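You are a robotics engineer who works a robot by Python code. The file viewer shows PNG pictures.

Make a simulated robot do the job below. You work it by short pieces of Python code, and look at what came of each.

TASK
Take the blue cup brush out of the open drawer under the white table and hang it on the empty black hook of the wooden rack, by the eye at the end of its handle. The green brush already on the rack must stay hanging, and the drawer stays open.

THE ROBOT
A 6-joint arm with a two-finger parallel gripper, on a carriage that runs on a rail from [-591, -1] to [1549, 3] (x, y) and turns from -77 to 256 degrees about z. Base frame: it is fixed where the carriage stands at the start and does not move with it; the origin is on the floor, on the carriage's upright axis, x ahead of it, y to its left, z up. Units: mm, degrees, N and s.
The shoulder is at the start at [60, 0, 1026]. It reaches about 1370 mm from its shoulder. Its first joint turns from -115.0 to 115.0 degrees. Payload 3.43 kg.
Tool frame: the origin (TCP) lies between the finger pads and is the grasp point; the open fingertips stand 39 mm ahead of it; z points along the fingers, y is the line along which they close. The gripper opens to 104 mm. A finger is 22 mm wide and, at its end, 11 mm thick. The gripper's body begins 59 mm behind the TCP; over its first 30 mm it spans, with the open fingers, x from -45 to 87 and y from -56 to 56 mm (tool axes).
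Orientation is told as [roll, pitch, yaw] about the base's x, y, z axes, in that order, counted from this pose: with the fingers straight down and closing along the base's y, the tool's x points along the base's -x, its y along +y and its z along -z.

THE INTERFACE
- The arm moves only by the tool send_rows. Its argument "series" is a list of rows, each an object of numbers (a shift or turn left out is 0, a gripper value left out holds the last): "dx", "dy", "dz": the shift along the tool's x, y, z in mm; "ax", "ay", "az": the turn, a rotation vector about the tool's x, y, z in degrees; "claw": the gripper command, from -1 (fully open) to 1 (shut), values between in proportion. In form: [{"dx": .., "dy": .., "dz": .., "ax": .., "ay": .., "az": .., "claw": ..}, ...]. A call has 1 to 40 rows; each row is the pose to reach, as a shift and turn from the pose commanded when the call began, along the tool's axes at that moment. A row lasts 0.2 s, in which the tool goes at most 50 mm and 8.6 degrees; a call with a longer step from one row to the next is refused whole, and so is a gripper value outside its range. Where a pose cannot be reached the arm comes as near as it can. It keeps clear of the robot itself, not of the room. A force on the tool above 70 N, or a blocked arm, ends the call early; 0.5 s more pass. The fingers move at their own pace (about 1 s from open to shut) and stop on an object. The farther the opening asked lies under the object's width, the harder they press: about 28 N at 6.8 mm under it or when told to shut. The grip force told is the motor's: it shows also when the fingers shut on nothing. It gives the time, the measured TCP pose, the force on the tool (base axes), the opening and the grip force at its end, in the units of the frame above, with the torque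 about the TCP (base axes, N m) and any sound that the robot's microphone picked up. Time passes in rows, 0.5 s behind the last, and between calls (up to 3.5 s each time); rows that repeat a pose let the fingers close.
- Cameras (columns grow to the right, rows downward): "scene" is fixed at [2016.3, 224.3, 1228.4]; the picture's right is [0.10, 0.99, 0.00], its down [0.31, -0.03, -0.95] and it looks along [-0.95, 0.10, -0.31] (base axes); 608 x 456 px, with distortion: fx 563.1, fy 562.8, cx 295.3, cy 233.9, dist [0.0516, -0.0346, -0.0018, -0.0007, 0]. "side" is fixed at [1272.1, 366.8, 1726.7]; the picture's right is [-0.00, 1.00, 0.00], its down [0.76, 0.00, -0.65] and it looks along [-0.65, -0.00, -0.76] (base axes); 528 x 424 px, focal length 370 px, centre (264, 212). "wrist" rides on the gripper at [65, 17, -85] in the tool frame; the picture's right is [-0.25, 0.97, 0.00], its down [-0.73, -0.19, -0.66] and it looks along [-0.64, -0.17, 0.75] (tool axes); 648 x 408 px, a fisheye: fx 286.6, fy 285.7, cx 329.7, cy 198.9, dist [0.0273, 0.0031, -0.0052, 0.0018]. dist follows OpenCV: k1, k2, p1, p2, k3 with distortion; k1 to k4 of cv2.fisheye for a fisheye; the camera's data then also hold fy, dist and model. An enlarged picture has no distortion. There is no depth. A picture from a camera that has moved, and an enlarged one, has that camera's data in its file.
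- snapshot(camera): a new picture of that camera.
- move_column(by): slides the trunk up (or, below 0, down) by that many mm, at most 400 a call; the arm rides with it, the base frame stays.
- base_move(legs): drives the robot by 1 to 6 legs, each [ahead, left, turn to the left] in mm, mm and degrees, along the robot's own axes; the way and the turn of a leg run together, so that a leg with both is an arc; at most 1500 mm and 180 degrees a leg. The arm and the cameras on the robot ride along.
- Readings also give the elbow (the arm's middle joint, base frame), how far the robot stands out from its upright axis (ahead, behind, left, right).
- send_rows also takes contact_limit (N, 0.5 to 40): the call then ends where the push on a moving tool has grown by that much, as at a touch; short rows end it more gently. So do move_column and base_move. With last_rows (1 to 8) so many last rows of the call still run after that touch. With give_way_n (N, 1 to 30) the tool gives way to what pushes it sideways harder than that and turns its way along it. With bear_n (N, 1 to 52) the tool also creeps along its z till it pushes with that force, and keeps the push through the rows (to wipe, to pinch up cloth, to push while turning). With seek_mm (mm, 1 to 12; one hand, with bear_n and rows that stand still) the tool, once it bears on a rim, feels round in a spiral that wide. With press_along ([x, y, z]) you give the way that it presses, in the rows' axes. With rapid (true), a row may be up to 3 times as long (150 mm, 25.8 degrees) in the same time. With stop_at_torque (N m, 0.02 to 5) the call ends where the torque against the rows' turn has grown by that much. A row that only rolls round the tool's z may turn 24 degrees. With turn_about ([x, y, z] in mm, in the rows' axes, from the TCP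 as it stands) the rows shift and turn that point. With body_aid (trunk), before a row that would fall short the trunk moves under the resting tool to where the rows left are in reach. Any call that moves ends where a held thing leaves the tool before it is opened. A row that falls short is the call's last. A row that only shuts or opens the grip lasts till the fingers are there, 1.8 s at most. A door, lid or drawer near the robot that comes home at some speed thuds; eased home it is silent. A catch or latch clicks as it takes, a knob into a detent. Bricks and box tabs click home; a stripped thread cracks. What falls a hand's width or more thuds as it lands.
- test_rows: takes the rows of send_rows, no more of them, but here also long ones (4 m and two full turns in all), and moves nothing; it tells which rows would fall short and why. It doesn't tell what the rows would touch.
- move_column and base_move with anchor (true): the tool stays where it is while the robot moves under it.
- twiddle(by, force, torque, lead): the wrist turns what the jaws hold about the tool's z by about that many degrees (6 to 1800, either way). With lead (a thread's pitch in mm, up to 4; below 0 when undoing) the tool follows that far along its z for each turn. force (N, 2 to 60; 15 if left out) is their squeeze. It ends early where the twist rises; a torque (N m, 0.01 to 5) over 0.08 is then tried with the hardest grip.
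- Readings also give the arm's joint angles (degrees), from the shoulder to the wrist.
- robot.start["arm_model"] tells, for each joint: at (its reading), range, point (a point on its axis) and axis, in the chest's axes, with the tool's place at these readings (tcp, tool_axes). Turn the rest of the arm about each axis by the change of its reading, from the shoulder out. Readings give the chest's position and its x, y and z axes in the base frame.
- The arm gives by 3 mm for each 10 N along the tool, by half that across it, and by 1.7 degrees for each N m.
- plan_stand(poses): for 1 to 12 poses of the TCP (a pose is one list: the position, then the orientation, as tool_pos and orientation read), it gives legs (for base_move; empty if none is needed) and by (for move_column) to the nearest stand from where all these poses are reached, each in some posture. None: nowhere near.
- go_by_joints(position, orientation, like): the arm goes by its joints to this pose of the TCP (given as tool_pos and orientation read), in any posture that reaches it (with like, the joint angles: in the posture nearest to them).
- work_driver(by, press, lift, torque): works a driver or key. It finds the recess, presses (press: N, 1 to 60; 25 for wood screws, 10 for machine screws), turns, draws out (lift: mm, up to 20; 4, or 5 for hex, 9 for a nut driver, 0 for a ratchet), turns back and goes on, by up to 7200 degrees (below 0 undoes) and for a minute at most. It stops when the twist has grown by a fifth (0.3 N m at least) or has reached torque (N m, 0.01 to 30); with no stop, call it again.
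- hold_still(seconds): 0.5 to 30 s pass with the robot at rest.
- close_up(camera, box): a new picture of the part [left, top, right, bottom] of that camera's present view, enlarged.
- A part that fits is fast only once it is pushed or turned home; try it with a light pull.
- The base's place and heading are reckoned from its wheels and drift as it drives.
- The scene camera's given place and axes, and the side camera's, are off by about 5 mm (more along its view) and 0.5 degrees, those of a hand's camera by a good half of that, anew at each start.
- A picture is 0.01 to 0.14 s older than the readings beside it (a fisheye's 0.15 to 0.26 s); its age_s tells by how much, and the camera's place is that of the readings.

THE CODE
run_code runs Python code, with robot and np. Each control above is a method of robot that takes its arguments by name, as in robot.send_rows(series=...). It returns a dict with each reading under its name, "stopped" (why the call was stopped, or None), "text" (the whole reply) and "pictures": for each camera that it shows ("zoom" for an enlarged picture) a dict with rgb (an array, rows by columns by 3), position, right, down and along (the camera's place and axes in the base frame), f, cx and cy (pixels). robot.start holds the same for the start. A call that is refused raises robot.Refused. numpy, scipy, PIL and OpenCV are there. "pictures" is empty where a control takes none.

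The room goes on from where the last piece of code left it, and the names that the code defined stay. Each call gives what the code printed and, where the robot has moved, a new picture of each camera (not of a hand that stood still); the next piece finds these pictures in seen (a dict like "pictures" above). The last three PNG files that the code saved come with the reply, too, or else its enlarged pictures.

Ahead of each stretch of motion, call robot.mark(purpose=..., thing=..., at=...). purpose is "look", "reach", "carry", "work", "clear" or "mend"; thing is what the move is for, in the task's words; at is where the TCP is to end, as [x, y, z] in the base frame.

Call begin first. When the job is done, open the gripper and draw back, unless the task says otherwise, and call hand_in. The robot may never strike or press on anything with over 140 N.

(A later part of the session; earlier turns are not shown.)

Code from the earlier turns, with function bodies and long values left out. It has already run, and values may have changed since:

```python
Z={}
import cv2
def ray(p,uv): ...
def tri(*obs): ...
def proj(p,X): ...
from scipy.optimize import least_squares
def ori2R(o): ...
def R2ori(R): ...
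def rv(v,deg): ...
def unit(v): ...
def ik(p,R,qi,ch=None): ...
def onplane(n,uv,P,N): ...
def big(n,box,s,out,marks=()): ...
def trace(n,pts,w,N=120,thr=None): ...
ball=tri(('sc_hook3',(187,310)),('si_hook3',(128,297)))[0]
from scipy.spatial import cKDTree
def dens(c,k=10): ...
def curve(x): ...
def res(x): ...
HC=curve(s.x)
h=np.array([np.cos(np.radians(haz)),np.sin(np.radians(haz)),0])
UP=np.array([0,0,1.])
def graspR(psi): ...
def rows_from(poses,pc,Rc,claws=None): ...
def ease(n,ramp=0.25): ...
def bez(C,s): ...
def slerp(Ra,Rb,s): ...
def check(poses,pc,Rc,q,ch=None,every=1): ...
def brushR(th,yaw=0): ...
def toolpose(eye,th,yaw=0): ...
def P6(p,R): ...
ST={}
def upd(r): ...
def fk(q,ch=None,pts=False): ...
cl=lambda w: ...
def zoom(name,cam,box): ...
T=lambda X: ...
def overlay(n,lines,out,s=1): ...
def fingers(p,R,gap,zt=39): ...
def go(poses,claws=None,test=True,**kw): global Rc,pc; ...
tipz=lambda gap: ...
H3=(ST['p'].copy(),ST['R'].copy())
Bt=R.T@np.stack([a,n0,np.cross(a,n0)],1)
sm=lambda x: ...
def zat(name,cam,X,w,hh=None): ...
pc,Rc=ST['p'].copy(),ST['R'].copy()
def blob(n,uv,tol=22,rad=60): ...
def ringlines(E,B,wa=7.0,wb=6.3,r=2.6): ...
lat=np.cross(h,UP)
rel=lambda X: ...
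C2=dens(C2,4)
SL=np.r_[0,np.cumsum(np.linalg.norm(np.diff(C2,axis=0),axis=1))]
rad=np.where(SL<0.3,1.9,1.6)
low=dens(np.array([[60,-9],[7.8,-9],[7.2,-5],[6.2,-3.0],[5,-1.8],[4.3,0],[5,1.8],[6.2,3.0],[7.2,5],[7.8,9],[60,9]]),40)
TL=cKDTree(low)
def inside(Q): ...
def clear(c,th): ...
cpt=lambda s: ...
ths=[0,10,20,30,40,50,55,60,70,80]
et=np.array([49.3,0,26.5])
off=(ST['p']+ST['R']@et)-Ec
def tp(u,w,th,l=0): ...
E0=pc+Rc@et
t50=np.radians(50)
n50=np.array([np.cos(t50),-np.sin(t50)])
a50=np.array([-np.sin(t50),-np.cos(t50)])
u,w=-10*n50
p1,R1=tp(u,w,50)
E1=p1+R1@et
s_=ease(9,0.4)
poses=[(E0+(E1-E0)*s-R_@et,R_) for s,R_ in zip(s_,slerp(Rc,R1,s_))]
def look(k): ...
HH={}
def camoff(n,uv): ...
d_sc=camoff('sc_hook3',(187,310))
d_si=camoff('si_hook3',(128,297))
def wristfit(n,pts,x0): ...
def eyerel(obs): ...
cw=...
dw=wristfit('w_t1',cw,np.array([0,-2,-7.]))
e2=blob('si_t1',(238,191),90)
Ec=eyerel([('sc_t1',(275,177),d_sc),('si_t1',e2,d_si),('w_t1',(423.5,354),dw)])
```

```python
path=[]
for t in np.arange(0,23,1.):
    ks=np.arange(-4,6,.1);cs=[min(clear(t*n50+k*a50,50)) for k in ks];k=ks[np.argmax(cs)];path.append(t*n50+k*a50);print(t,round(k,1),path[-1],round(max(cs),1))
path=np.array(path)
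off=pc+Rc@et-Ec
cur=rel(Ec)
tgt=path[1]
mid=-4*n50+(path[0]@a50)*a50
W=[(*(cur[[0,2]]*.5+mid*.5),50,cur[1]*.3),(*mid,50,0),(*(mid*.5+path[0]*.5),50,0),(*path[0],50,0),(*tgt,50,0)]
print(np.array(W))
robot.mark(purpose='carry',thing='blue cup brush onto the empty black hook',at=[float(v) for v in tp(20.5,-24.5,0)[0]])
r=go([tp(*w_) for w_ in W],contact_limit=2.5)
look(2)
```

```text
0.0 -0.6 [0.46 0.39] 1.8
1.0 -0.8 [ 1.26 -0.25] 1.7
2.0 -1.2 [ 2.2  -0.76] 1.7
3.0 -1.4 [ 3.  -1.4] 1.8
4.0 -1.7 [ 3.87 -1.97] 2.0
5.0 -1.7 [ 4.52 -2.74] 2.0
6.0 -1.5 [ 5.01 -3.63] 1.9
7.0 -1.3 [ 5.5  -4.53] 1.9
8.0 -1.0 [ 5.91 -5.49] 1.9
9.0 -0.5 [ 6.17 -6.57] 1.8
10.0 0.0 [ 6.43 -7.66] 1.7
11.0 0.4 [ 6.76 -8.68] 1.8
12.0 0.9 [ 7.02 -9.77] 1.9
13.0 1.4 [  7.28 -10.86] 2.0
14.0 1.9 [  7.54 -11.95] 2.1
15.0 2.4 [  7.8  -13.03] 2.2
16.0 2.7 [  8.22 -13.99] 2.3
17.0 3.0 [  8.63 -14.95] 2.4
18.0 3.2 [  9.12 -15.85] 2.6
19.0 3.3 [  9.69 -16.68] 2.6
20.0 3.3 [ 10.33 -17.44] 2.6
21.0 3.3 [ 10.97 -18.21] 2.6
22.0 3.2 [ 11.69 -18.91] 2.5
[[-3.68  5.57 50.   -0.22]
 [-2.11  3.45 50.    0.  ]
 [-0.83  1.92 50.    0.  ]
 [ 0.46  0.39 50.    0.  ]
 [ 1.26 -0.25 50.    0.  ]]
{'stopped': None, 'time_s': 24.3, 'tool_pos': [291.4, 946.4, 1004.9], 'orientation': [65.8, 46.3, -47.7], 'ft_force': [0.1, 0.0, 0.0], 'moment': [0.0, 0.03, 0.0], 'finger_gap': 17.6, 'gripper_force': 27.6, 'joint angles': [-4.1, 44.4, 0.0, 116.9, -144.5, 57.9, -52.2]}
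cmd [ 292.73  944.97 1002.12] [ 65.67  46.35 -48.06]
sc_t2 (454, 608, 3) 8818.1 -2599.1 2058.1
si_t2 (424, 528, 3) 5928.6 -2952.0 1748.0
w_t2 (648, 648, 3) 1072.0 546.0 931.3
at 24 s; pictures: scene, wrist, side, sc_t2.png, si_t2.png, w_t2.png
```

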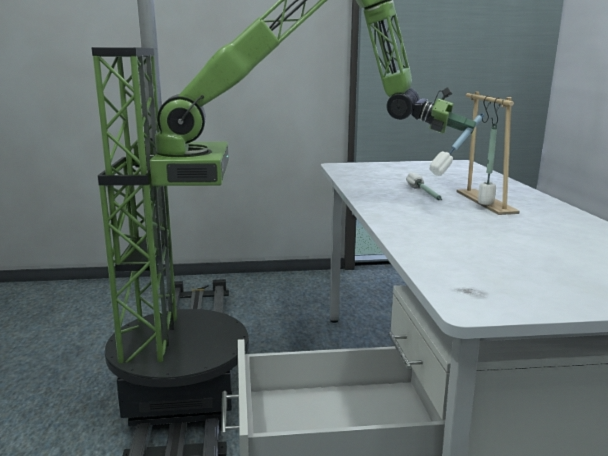

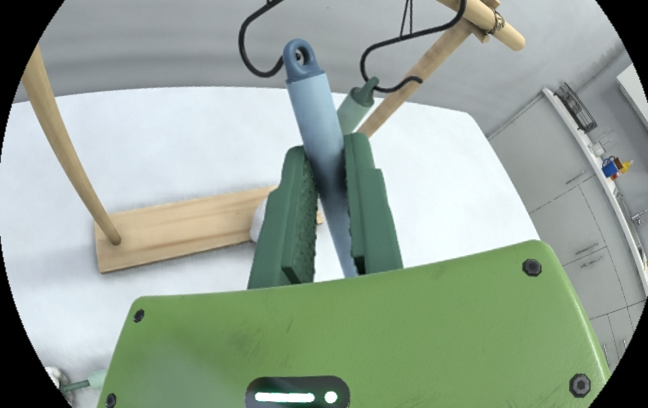

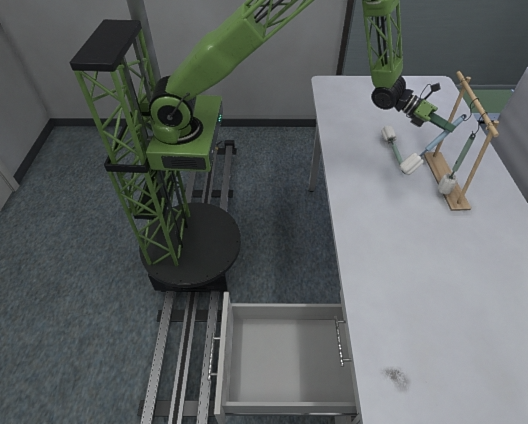

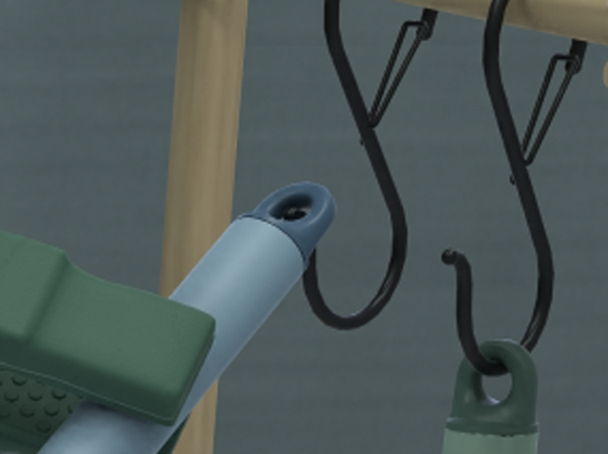

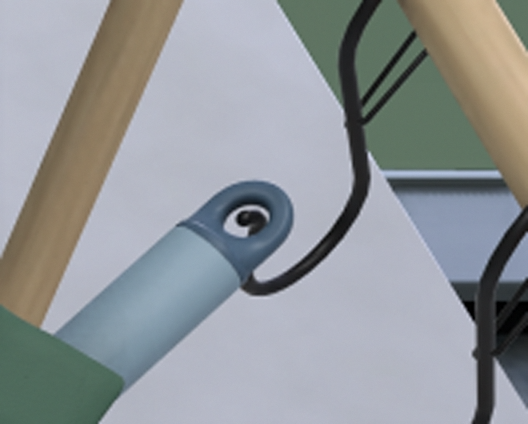

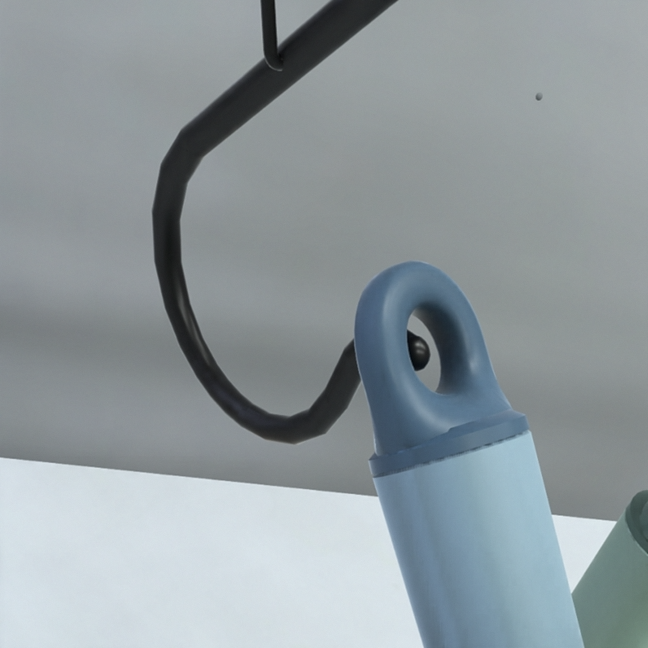

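```python
def tmatch(n0,n1,box):
    A=Z[n0]['rgb'][box[1]:box[3],box[0]:box[2]].astype(np.float32);B=Z[n1]['rgb'].astype(np.float32)
    M=cv2.matchTemplate(B,A,cv2.TM_SQDIFF);y,x=np.unravel_index(M.argmin(),M.shape)
    sp=lambda a,b,c:0.5*(a-c)/(a-2*b+c)
    return np.array([x+sp(*M[y,x-1:x+2])-box[0],y+sp(*M[y-1:y+2,x])-box[1]])
s1=tmatch('sc_t1','sc_t2',(245,138,322,200));s2=tmatch('si_t1','si_t2',(170,143,290,180));print(s1,s2)
o,d=ray(Z['w_t2'],(414,353));dw2=o+d*((ball+dw-o)@d)-ball
Ec=eyerel([('sc_t2',s1+(275,177),d_sc),('si_t2',e2+s2,d_si),('w_t2',(423.5,354),dw2)])
off2=pc+Rc@et-Ec;print(off,off2)
off=0.25*off+0.75*off2
W=[(*path[i],50,0) for i in (2,4,6,8,10,12,14,16,18,20)]
r=go([tp(*w_) for w_ in W],contact_limit=2.5)
look(3)
```

```text
[20.   37.85] [ 9.16 29.93]
rel (along,lat,up) [-0.36  1.03  0.16] [0.27, 0.14, 0.15]
[-3.39 -1.35 -3.62] [-5.05 -0.37 -4.03]
{'stopped': None, 'time_s': 26.7, 'tool_pos': [286.9, 954.6, 987.3], 'orientation': [65.7, 46.3, -47.7], 'ft_force': [0.0, 0.3, -0.3], 'moment': [0.01, 0.02, -0.03], 'finger_gap': 17.6, 'gripper_force': 27.6, 'joint angles': [-4.5, 46.1, 0.0, 115.8, -144.3, 58.4, -51.9]}
cmd [287.37 953.78 984.62] [ 65.67  46.35 -48.06]
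sc_t3 (454, 608, 3) 8818.1 -2599.1 2058.1
si_t3 (424, 528, 3) 5928.6 -2952.0 1748.0
w_t3 (648, 648, 3) 1072.0 546.0 931.3
at 27 s; pictures: scene, wrist, side, sc_t3.png, si_t3.png, w_t3.png
```

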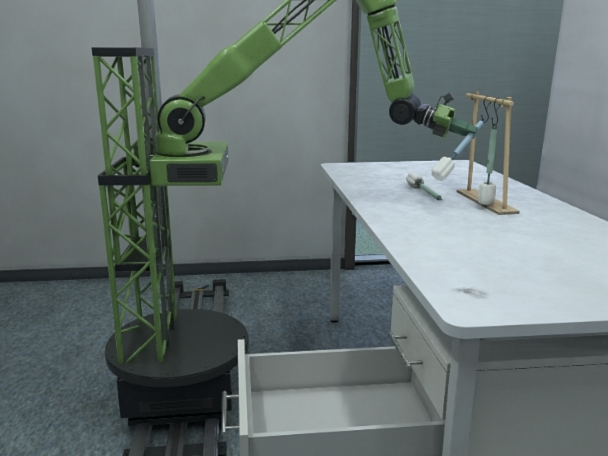

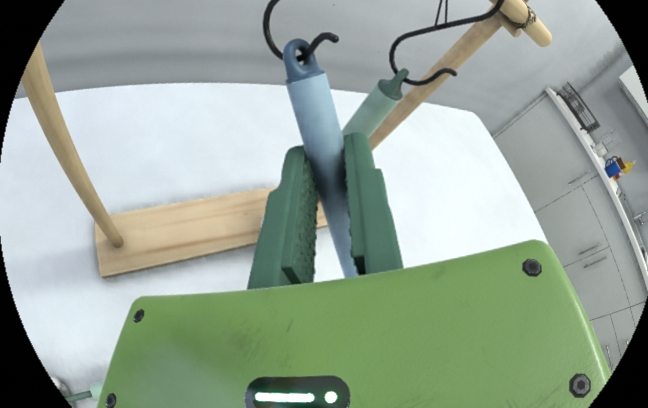

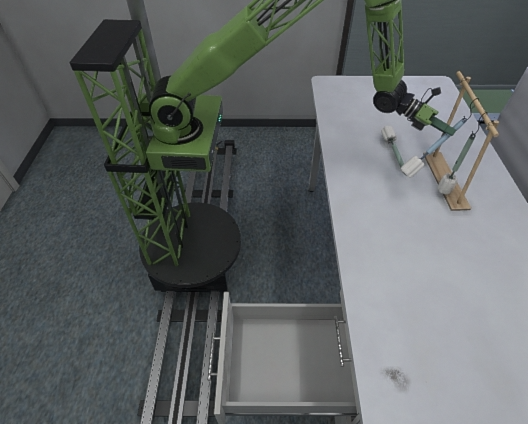

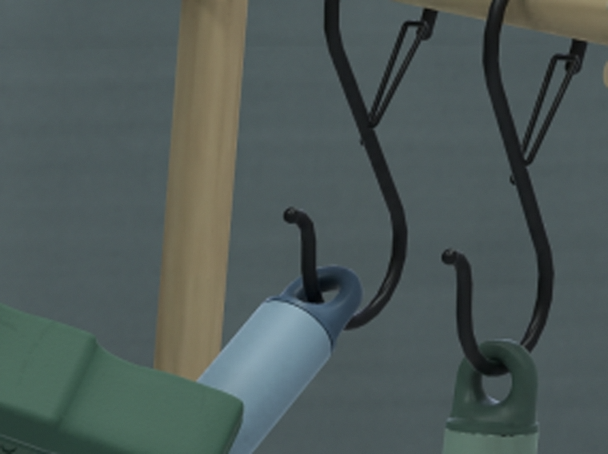

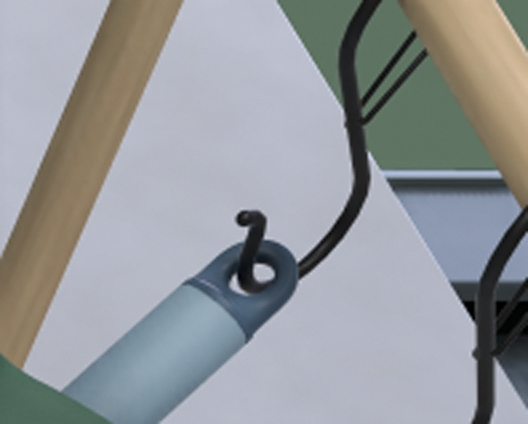

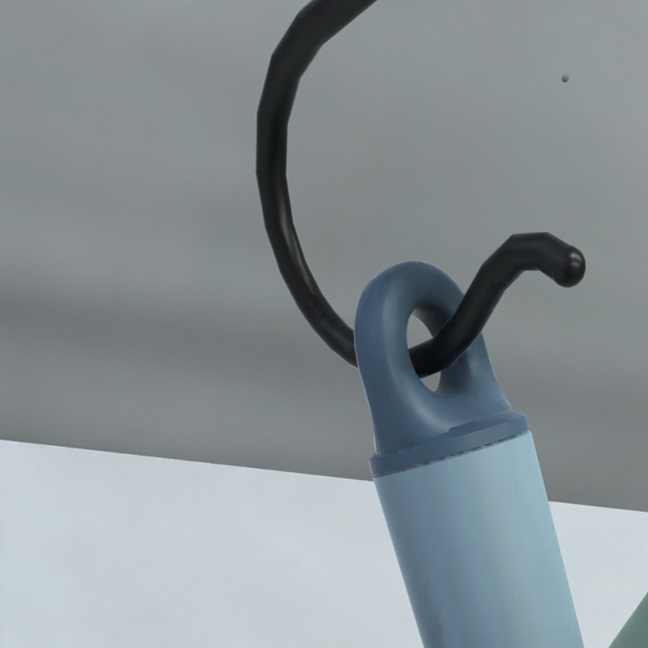

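```python
s1=tmatch('sc_t1','sc_t3',(110,190,280,385));s2=tmatch('si_t1','si_t3',(120,190,236,290));print(s1,s2)
o,d=ray(Z['w_t3'],(567,266));dw3=o+d*((ball+dw-o)@d)-ball
Ec=eyerel([('sc_t3',s1+(275,177),d_sc),('si_t3',e2+s2,d_si),('w_t3',(423.5,354),dw3)])
off3=pc+Rc@et-Ec;print(off,off3)
if np.linalg.norm(off3-off)<2.0:
    offa=off.copy();offb=0.3*off+0.7*off3;poses=[]
    for f in ease(8,0.25):
        off=offa+(offb-offa)*min(1,2*f)
        poses.append(tp(*cpt(22+6.5*f),50-26*f))
    r=go(poses,contact_limit=2.5)
    look(4)
```

```text
[  0.97 -85.93] [13.59 88.63]
rel (along,lat,up) [ 0.7  -3.95  2.18] [22.09, 16.32, 13.21]
[-4.63 -0.62 -3.93] [ -5.49   9.75 -23.55]
at 27 s; pictures: none, as the robot has not moved
```

```python
s1=tmatch('sc_t1','sc_t3',(205,176,262,215));print(s1)
if np.linalg.norm(s1-[47,120])>3: s1=np.array([47,120.])
Ec=eyerel([('sc_t3',s1+(275,177),d_sc),('si_t3',e2+s2,d_si),('w_t3',(423.5,354),dw3)])
off3=pc+Rc@et-Ec;print(off,off3)
if np.linalg.norm(off3-off)<2.5:
    offa=off.copy();offb=0.3*off+0.7*off3;poses=[]
    for f in ease(8,0.25):
        off=offa+(offb-offa)*min(1,2*f)
        poses.append(tp(*cpt(22+6.5*f),50-26*f))
    r=go(poses,contact_limit=2.5)
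    look(4)
```

```text
[ 47.71 121.21]
rel (along,lat,up) [ 10.63   1.02 -17.11] [0.3, 0.21, 0.11]
[-4.63 -0.62 -3.93] [-5.41 -1.35 -4.26]
{'stopped': None, 'time_s': 28.6, 'tool_pos': [275.7, 974.5, 964.7], 'orientation': [85.3, 70.6, -30.9], 'ft_force': [-0.4, 0.1, -0.3], 'moment': [-0.04, 0.01, 0.02], 'finger_gap': 17.6, 'gripper_force': 28.3, 'joint angles': [-4.8, 52.5, 0.0, 114.8, -151.0, 77.3, -25.4]}
cmd [276.76 973.01 962.86] [ 85.45  70.52 -30.79]
sc_t4 (454, 608, 3) 8818.1 -2599.1 2058.1
si_t4 (424, 528, 3) 5928.6 -2952.0 1748.0
w_t4 (648, 648, 3) 1072.0 546.0 931.3
at 29 s; pictures: scene, wrist, side, sc_t4.png, si_t4.png, w_t4.png
```

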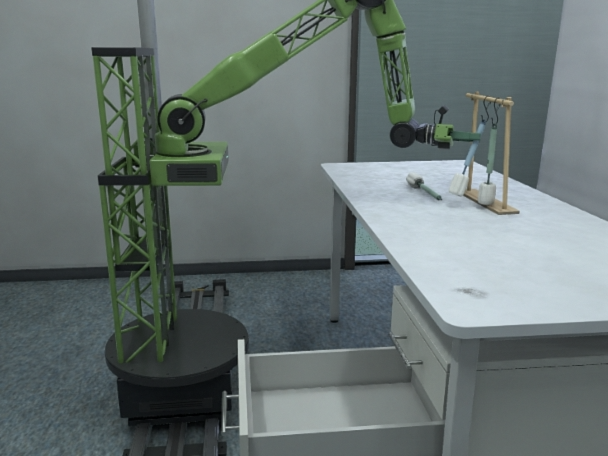

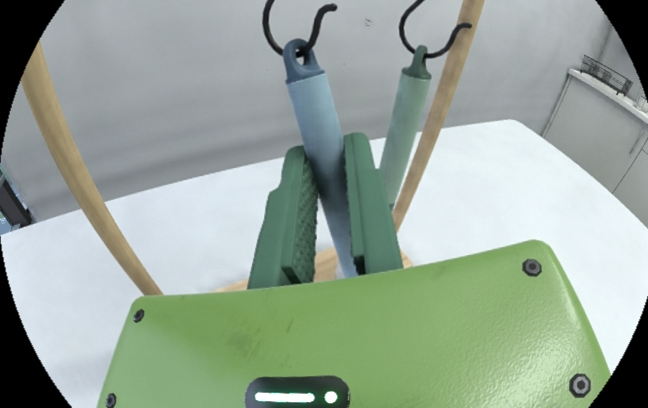

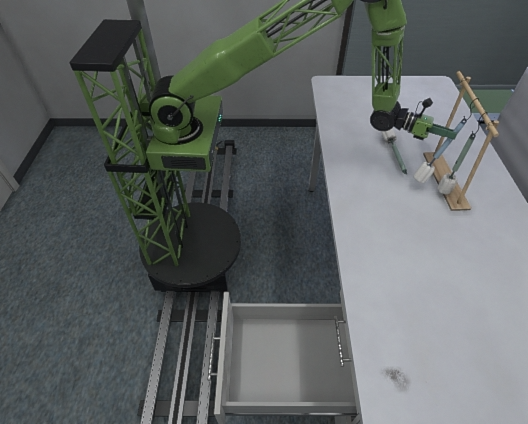

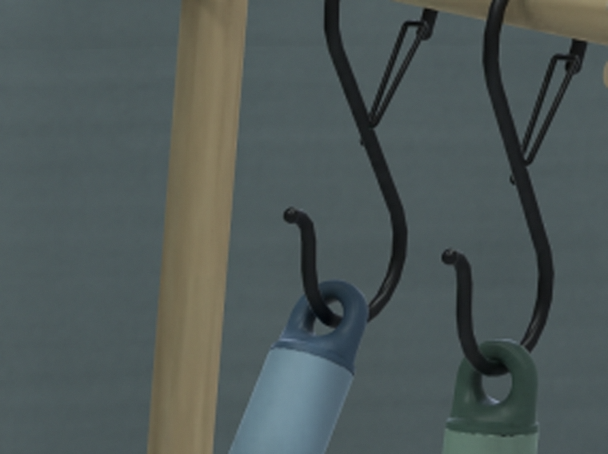

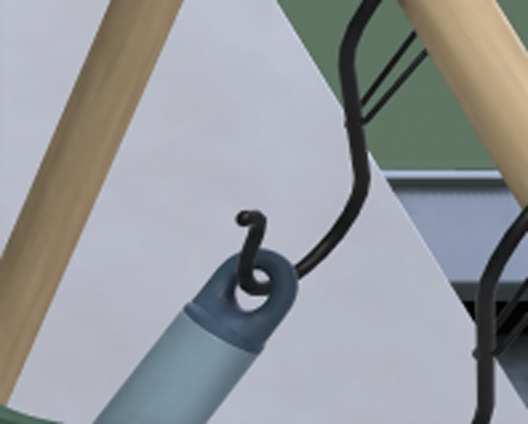

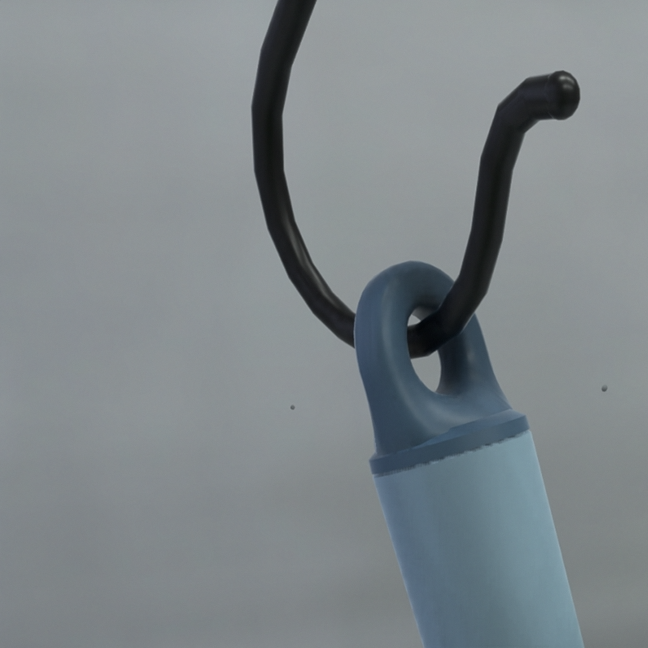

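```python
o,d=ray(Z['w_t4'],(559,95));dw4=o+d*((ball+dw-o)@d)-ball
eyerel([('sc_t4',(328,320),d_sc),('si_t4',(253,291),d_si)])
Ec=eyerel([('sc_t4',(328,320),d_sc),('si_t4',(253,291),d_si),('w_t4',(423.5,354),dw4)])
off4=pc+Rc@et-Ec;print(cpt(28.5),off,off4)
zoom('sc_r4','scene',[430,80,570,220]);zoom('si_r4','side',[400,100,500,200])
Bn=ST['R']@Bt;print(Bn[:,0],(Rc@Bt)[:,0])
for n,dd in [('sc_r4',d_sc),('si_r4',d_si)]:
    overlay(n,[(np.array([Ec,Ec+240*(Rc@Bt)[:,0]])+dd,(255,0,0))],n+'.png',2)
p_,R_=tp(20.5,-24,0);q,e=ik(p_,R_,ST['q']);print(q,fk(q,pts=True)[2][5])
```

```text
rel (along,lat,up) [ 14.33   0.21 -21.57] [0.03, 0.03]
rel (along,lat,up) [ 14.11   0.37 -21.45] [0.1, 0.05, 0.06]
[ 15.42 -21.34] [-5.17 -1.13 -4.16] [-6.1  -0.12 -4.05]
sc_r4 (454, 608, 3) 1837.1 -358.3 498.5
si_r4 (424, 528, 3) 1571.1 -524.6 474.9
[ 0.18 -0.36 -0.91] [ 0.18 -0.36 -0.91]
[  -5.81   58.5     0.    109.58 -149.63   92.31   -5.99] [165.2  812.27 905.42]
at 29 s; pictures: sc_r4.png, si_r4.png
```

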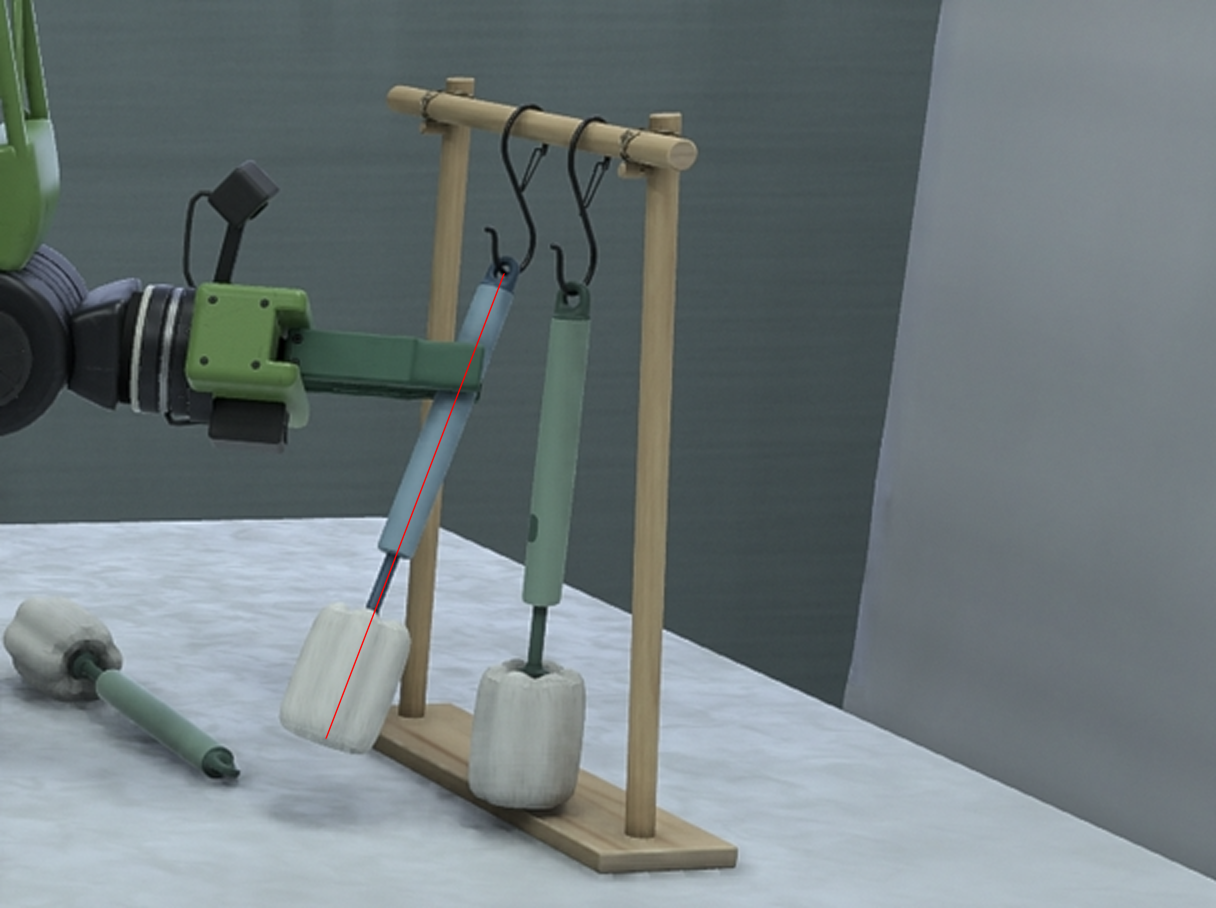

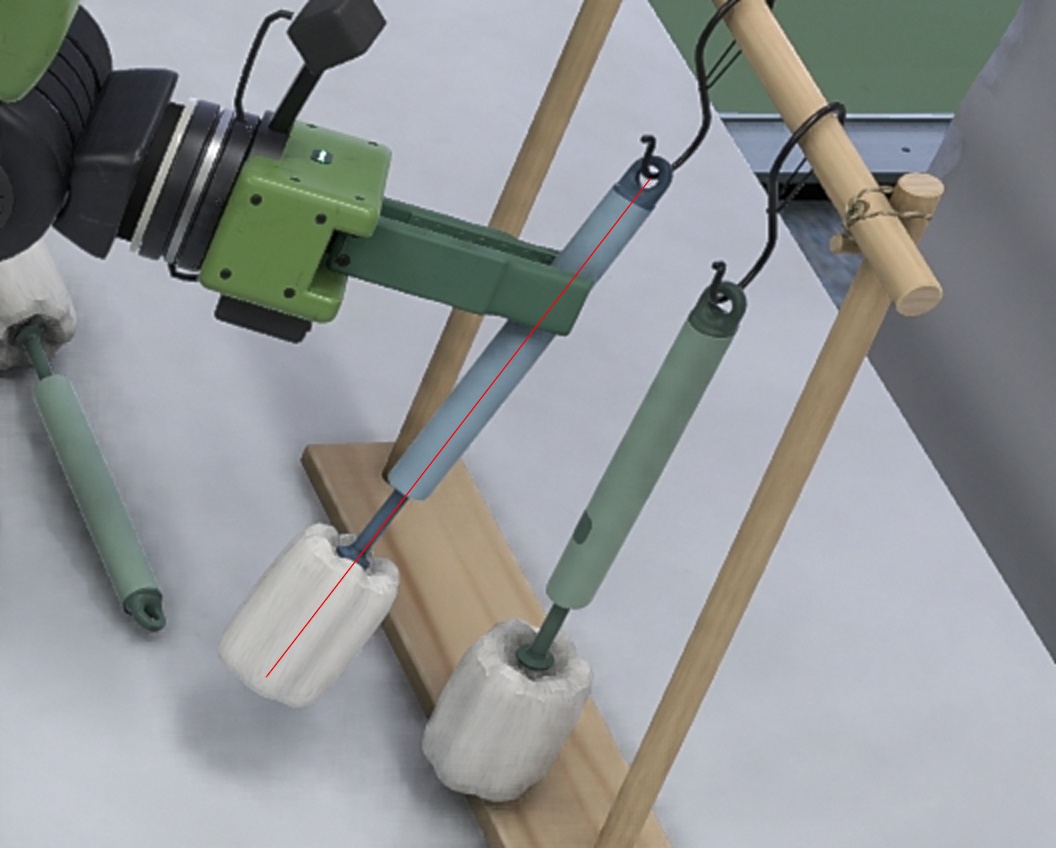

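```python
offa=off.copy();offb=off4+0.6*(off4-off3);poses=[]
for f in ease(8,0.3):
    off=offa+(off4-offa)*min(1,2.5*f)+(offb-off4)*f
    u_,w_=cpt(28.5+5.0*f)
    poses.append(tp(u_,w_-1.2*f*f,24-24*f))
r=go(poses,contact_limit=2.5)
look(5)
```

```text
{'stopped': None, 'time_s': 30.6, 'tool_pos': [262.7, 998.8, 953.3], 'orientation': [-179.7, 77.4, 61.9], 'ft_force': [0.3, 0.1, -0.8], 'moment': [0.0, -0.02, 0.02], 'finger_gap': 17.6, 'gripper_force': 28.0, 'joint angles': [-6.0, 58.5, 0.0, 109.4, -149.6, 92.3, -6.2]}
cmd [263.59 997.93 952.65] [-179.32   77.43   62.29]
sc_t5 (454, 608, 3) 8818.1 -2599.1 2058.1
si_t5 (424, 528, 3) 5928.6 -2952.0 1748.0
w_t5 (648, 648, 3) 1072.0 546.0 931.3
at 31 s; pictures: scene, wrist, side, sc_t5.png, si_t5.png, w_t5.png
```

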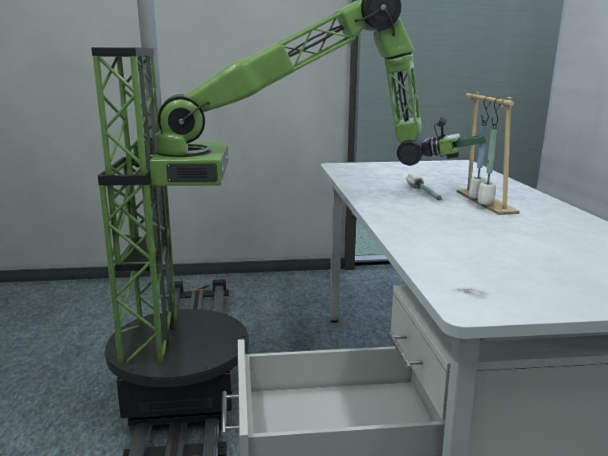

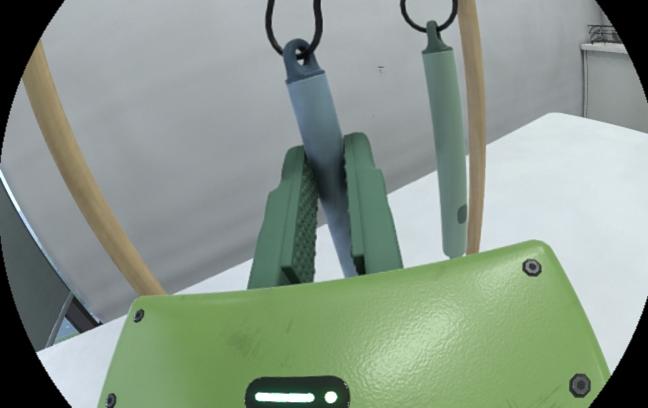

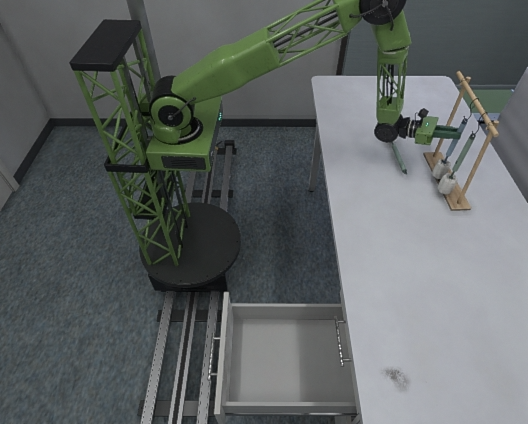

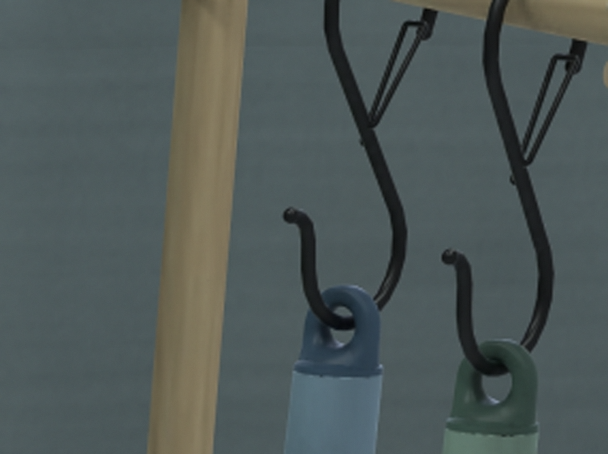

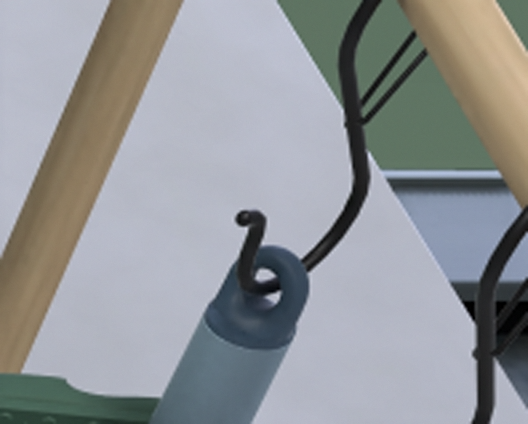

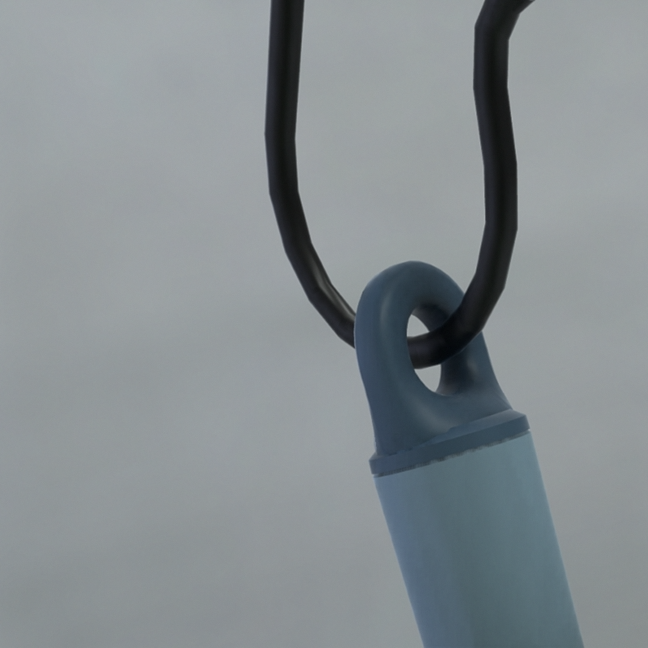

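```python
r=go([(pc-1.1*UP,Rc),(pc-2.1*UP,Rc)],contact_limit=2)
look(6)
```

```text
{'stopped': "stopped in row 2: the force on the tool changed by as much as was asked; the commanded pose now lies on the row's line, as far along as the tool got", 'time_s': 31.8, 'tool_pos': [263.3, 999.0, 952.6], 'orientation': [-179.8, 77.3, 61.9], 'ft_force': [-1.1, -1.0, 0.9], 'moment': [-0.02, 0.0, 0.0], 'finger_gap': 17.6, 'gripper_force': 27.7, 'joint angles': [-6.0, 58.6, 0.0, 109.2, -149.6, 92.3, -6.2]}
cmd [263.3 999.  952.6] [-179.8   77.3   61.9]
sc_t6 (454, 608, 3) 8818.1 -2599.1 2058.1
si_t6 (424, 528, 3) 5928.6 -2952.0 1748.0
w_t6 (648, 648, 3) 1072.0 546.0 931.3
at 32 s; pictures: scene, wrist, side, sc_t6.png, si_t6.png, w_t6.png
```

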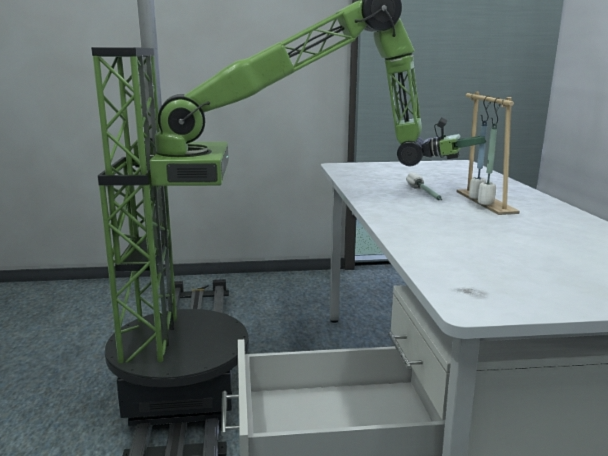

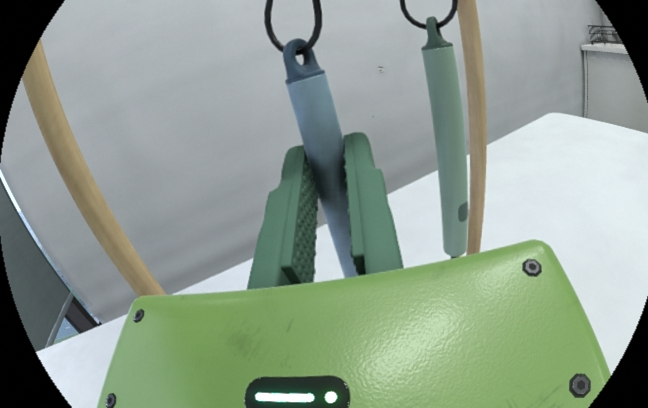

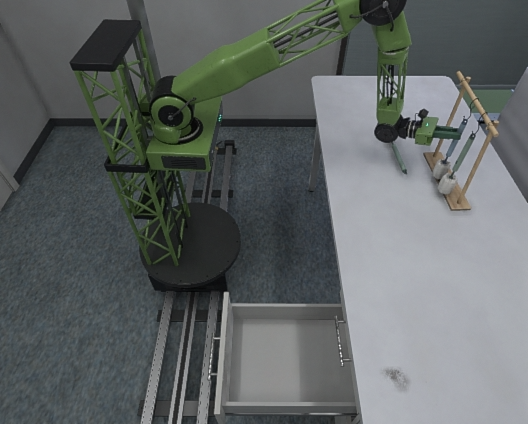

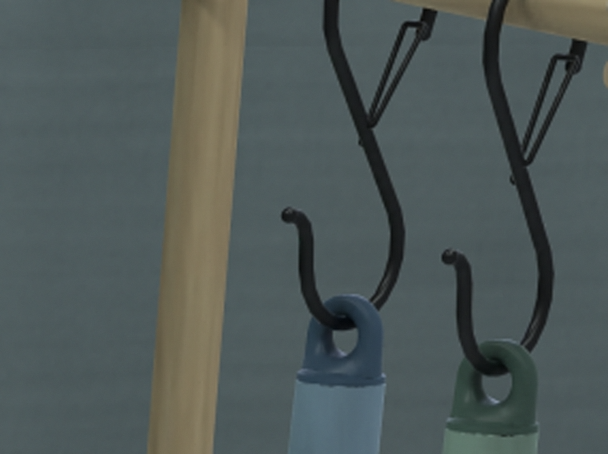

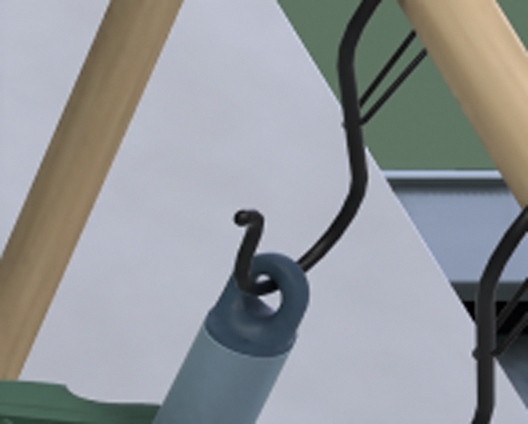

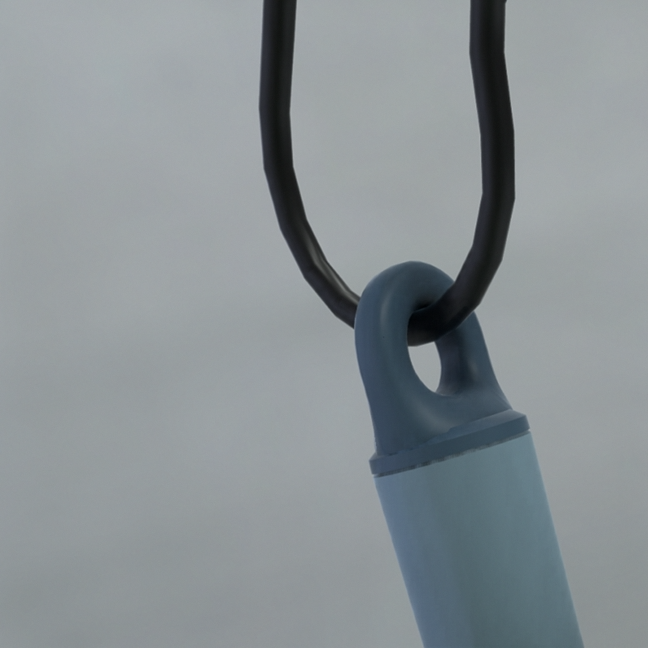

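```python
back=-unit(Rc[:,2]*[1,1,0])
pe=pc+150*back+40*UP
robot.mark(purpose='clear',thing='blue cup brush',at=[float(v) for v in pe])
s_=ease(9,0.4)
poses=[(pc,Rc)]+[(pc+(pe-pc)*s,Rc) for s in s_]
claws=[cl(44)]+[cl(44+60*np.clip((s-0.4)/0.45,0,1)) for s in s_]
r=go(poses,claws)
zoom('sc_f','scene',[430,80,570,220]);zoom('si_f','side',[400,60,528,220]);zoom('sc_f2','scene',[464,102,500,130])
```

```text
{'stopped': None, 'time_s': 34.7, 'tool_pos': [192.5, 866.3, 992.8], 'orientation': [-179.3, 77.3, 62.3], 'ft_force': [-0.4, 1.3, 0.3], 'moment': [0.01, -0.04, 0.02], 'finger_gap': 103.6, 'gripper_force': 0.0, 'joint angles': [-13.1, 52.9, 0.0, 126.3, -141.9, 102.1, -0.4]}
cmd [192.18 866.93 992.6 ] [-179.8   77.3   61.9]
sc_f (454, 608, 3) 1837.1 -358.3 498.5
si_f (424, 528, 3) 981.9 -171.6 402.8
sc_f2 (454, 608, 3) 8818.1 -2599.1 2058.1
at 35 s; pictures: scene, wrist, side, sc_f.png, si_f.png, sc_f2.png
```

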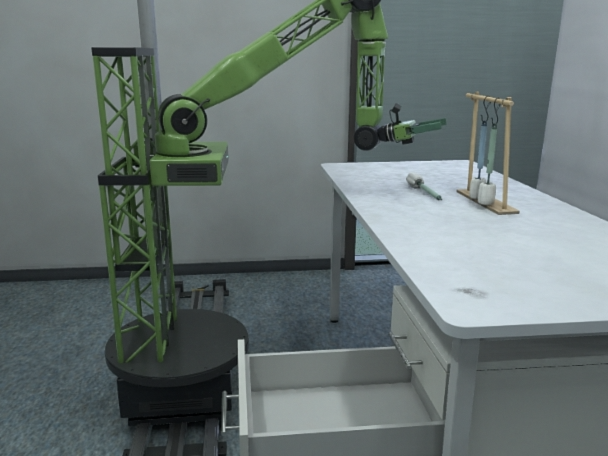

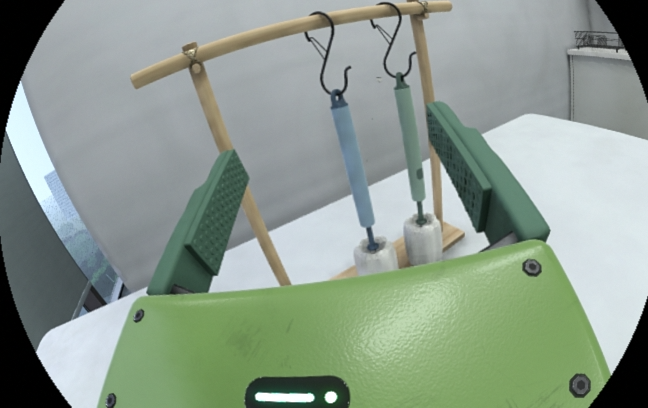

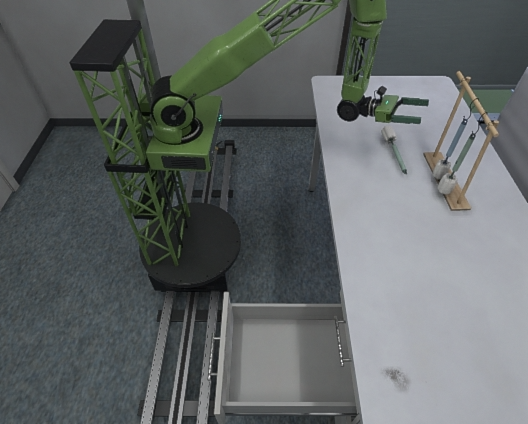

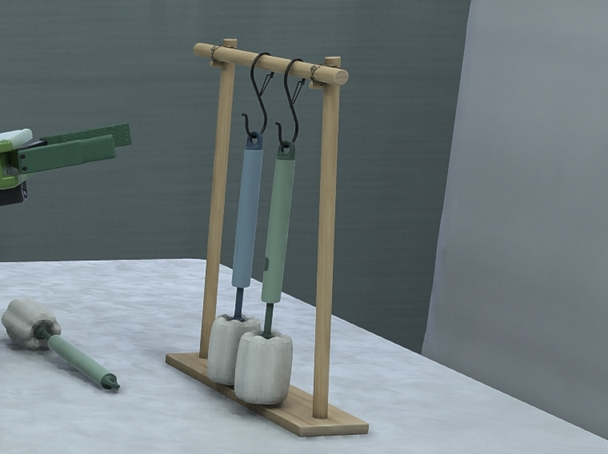

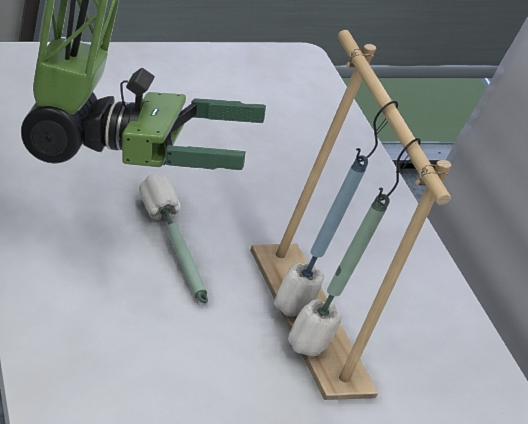

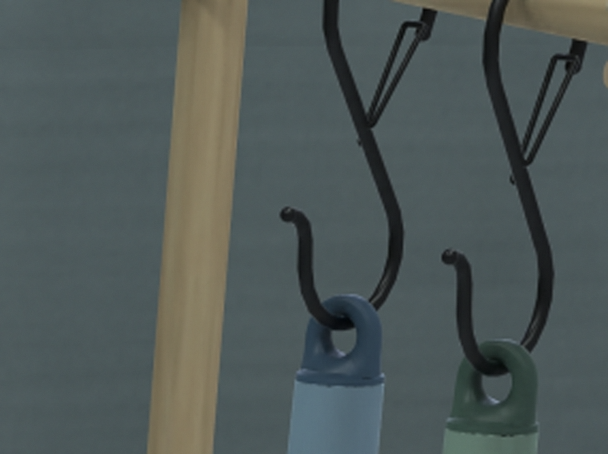

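```python
zoom('sc_g','scene',[430,80,570,220]);zoom('si_g','side',[400,60,528,220]);zoom('w_g','wrist',[300,40,430,130])
print(tmatch('sc_f','sc_g',(205,290,262,390)),tmatch('si_f','si_g',(272,250,325,320)))
print('rack/green vs start',tmatch('sc_rack','sc_g',(262,140,380,440)))
```

```text
sc_g (454, 608, 3) 1837.1 -358.3 498.5
si_g (424, 528, 3) 981.9 -171.6 402.8
w_g (648, 648, 3) 1248.2 143.1 878.4
[-0.01 -0.  ] [-0.  0.]
rack/green vs start [0.01 0.01]
at 35 s; pictures: sc_g.png, si_g.png, w_g.png
```

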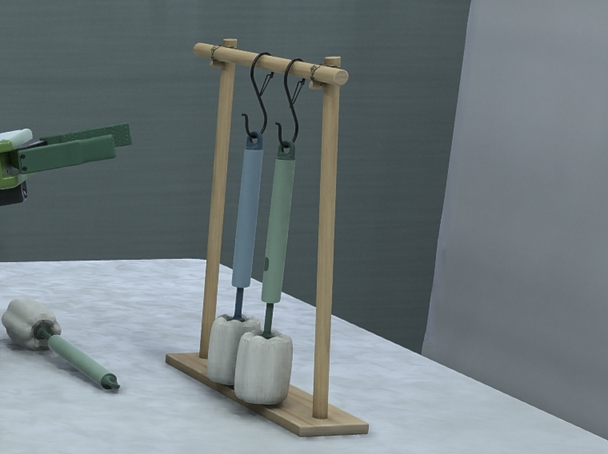

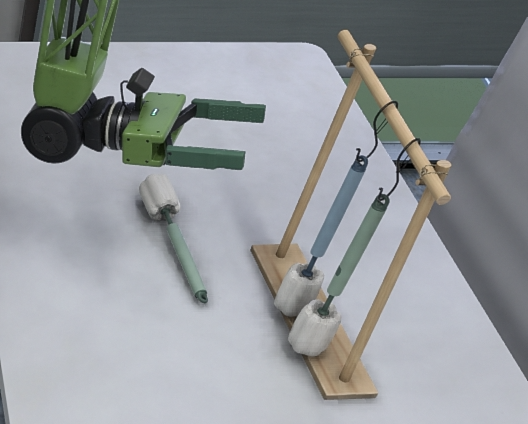

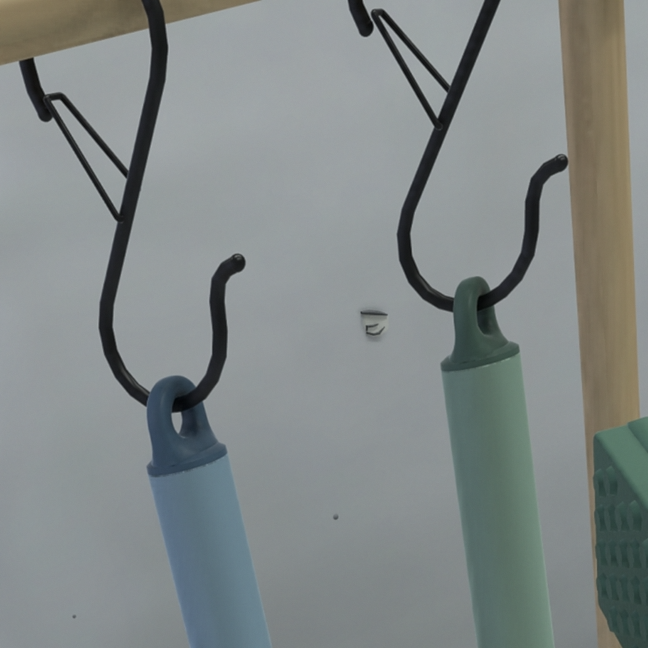

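Request:
hand_in()

```text
Handed in.
```

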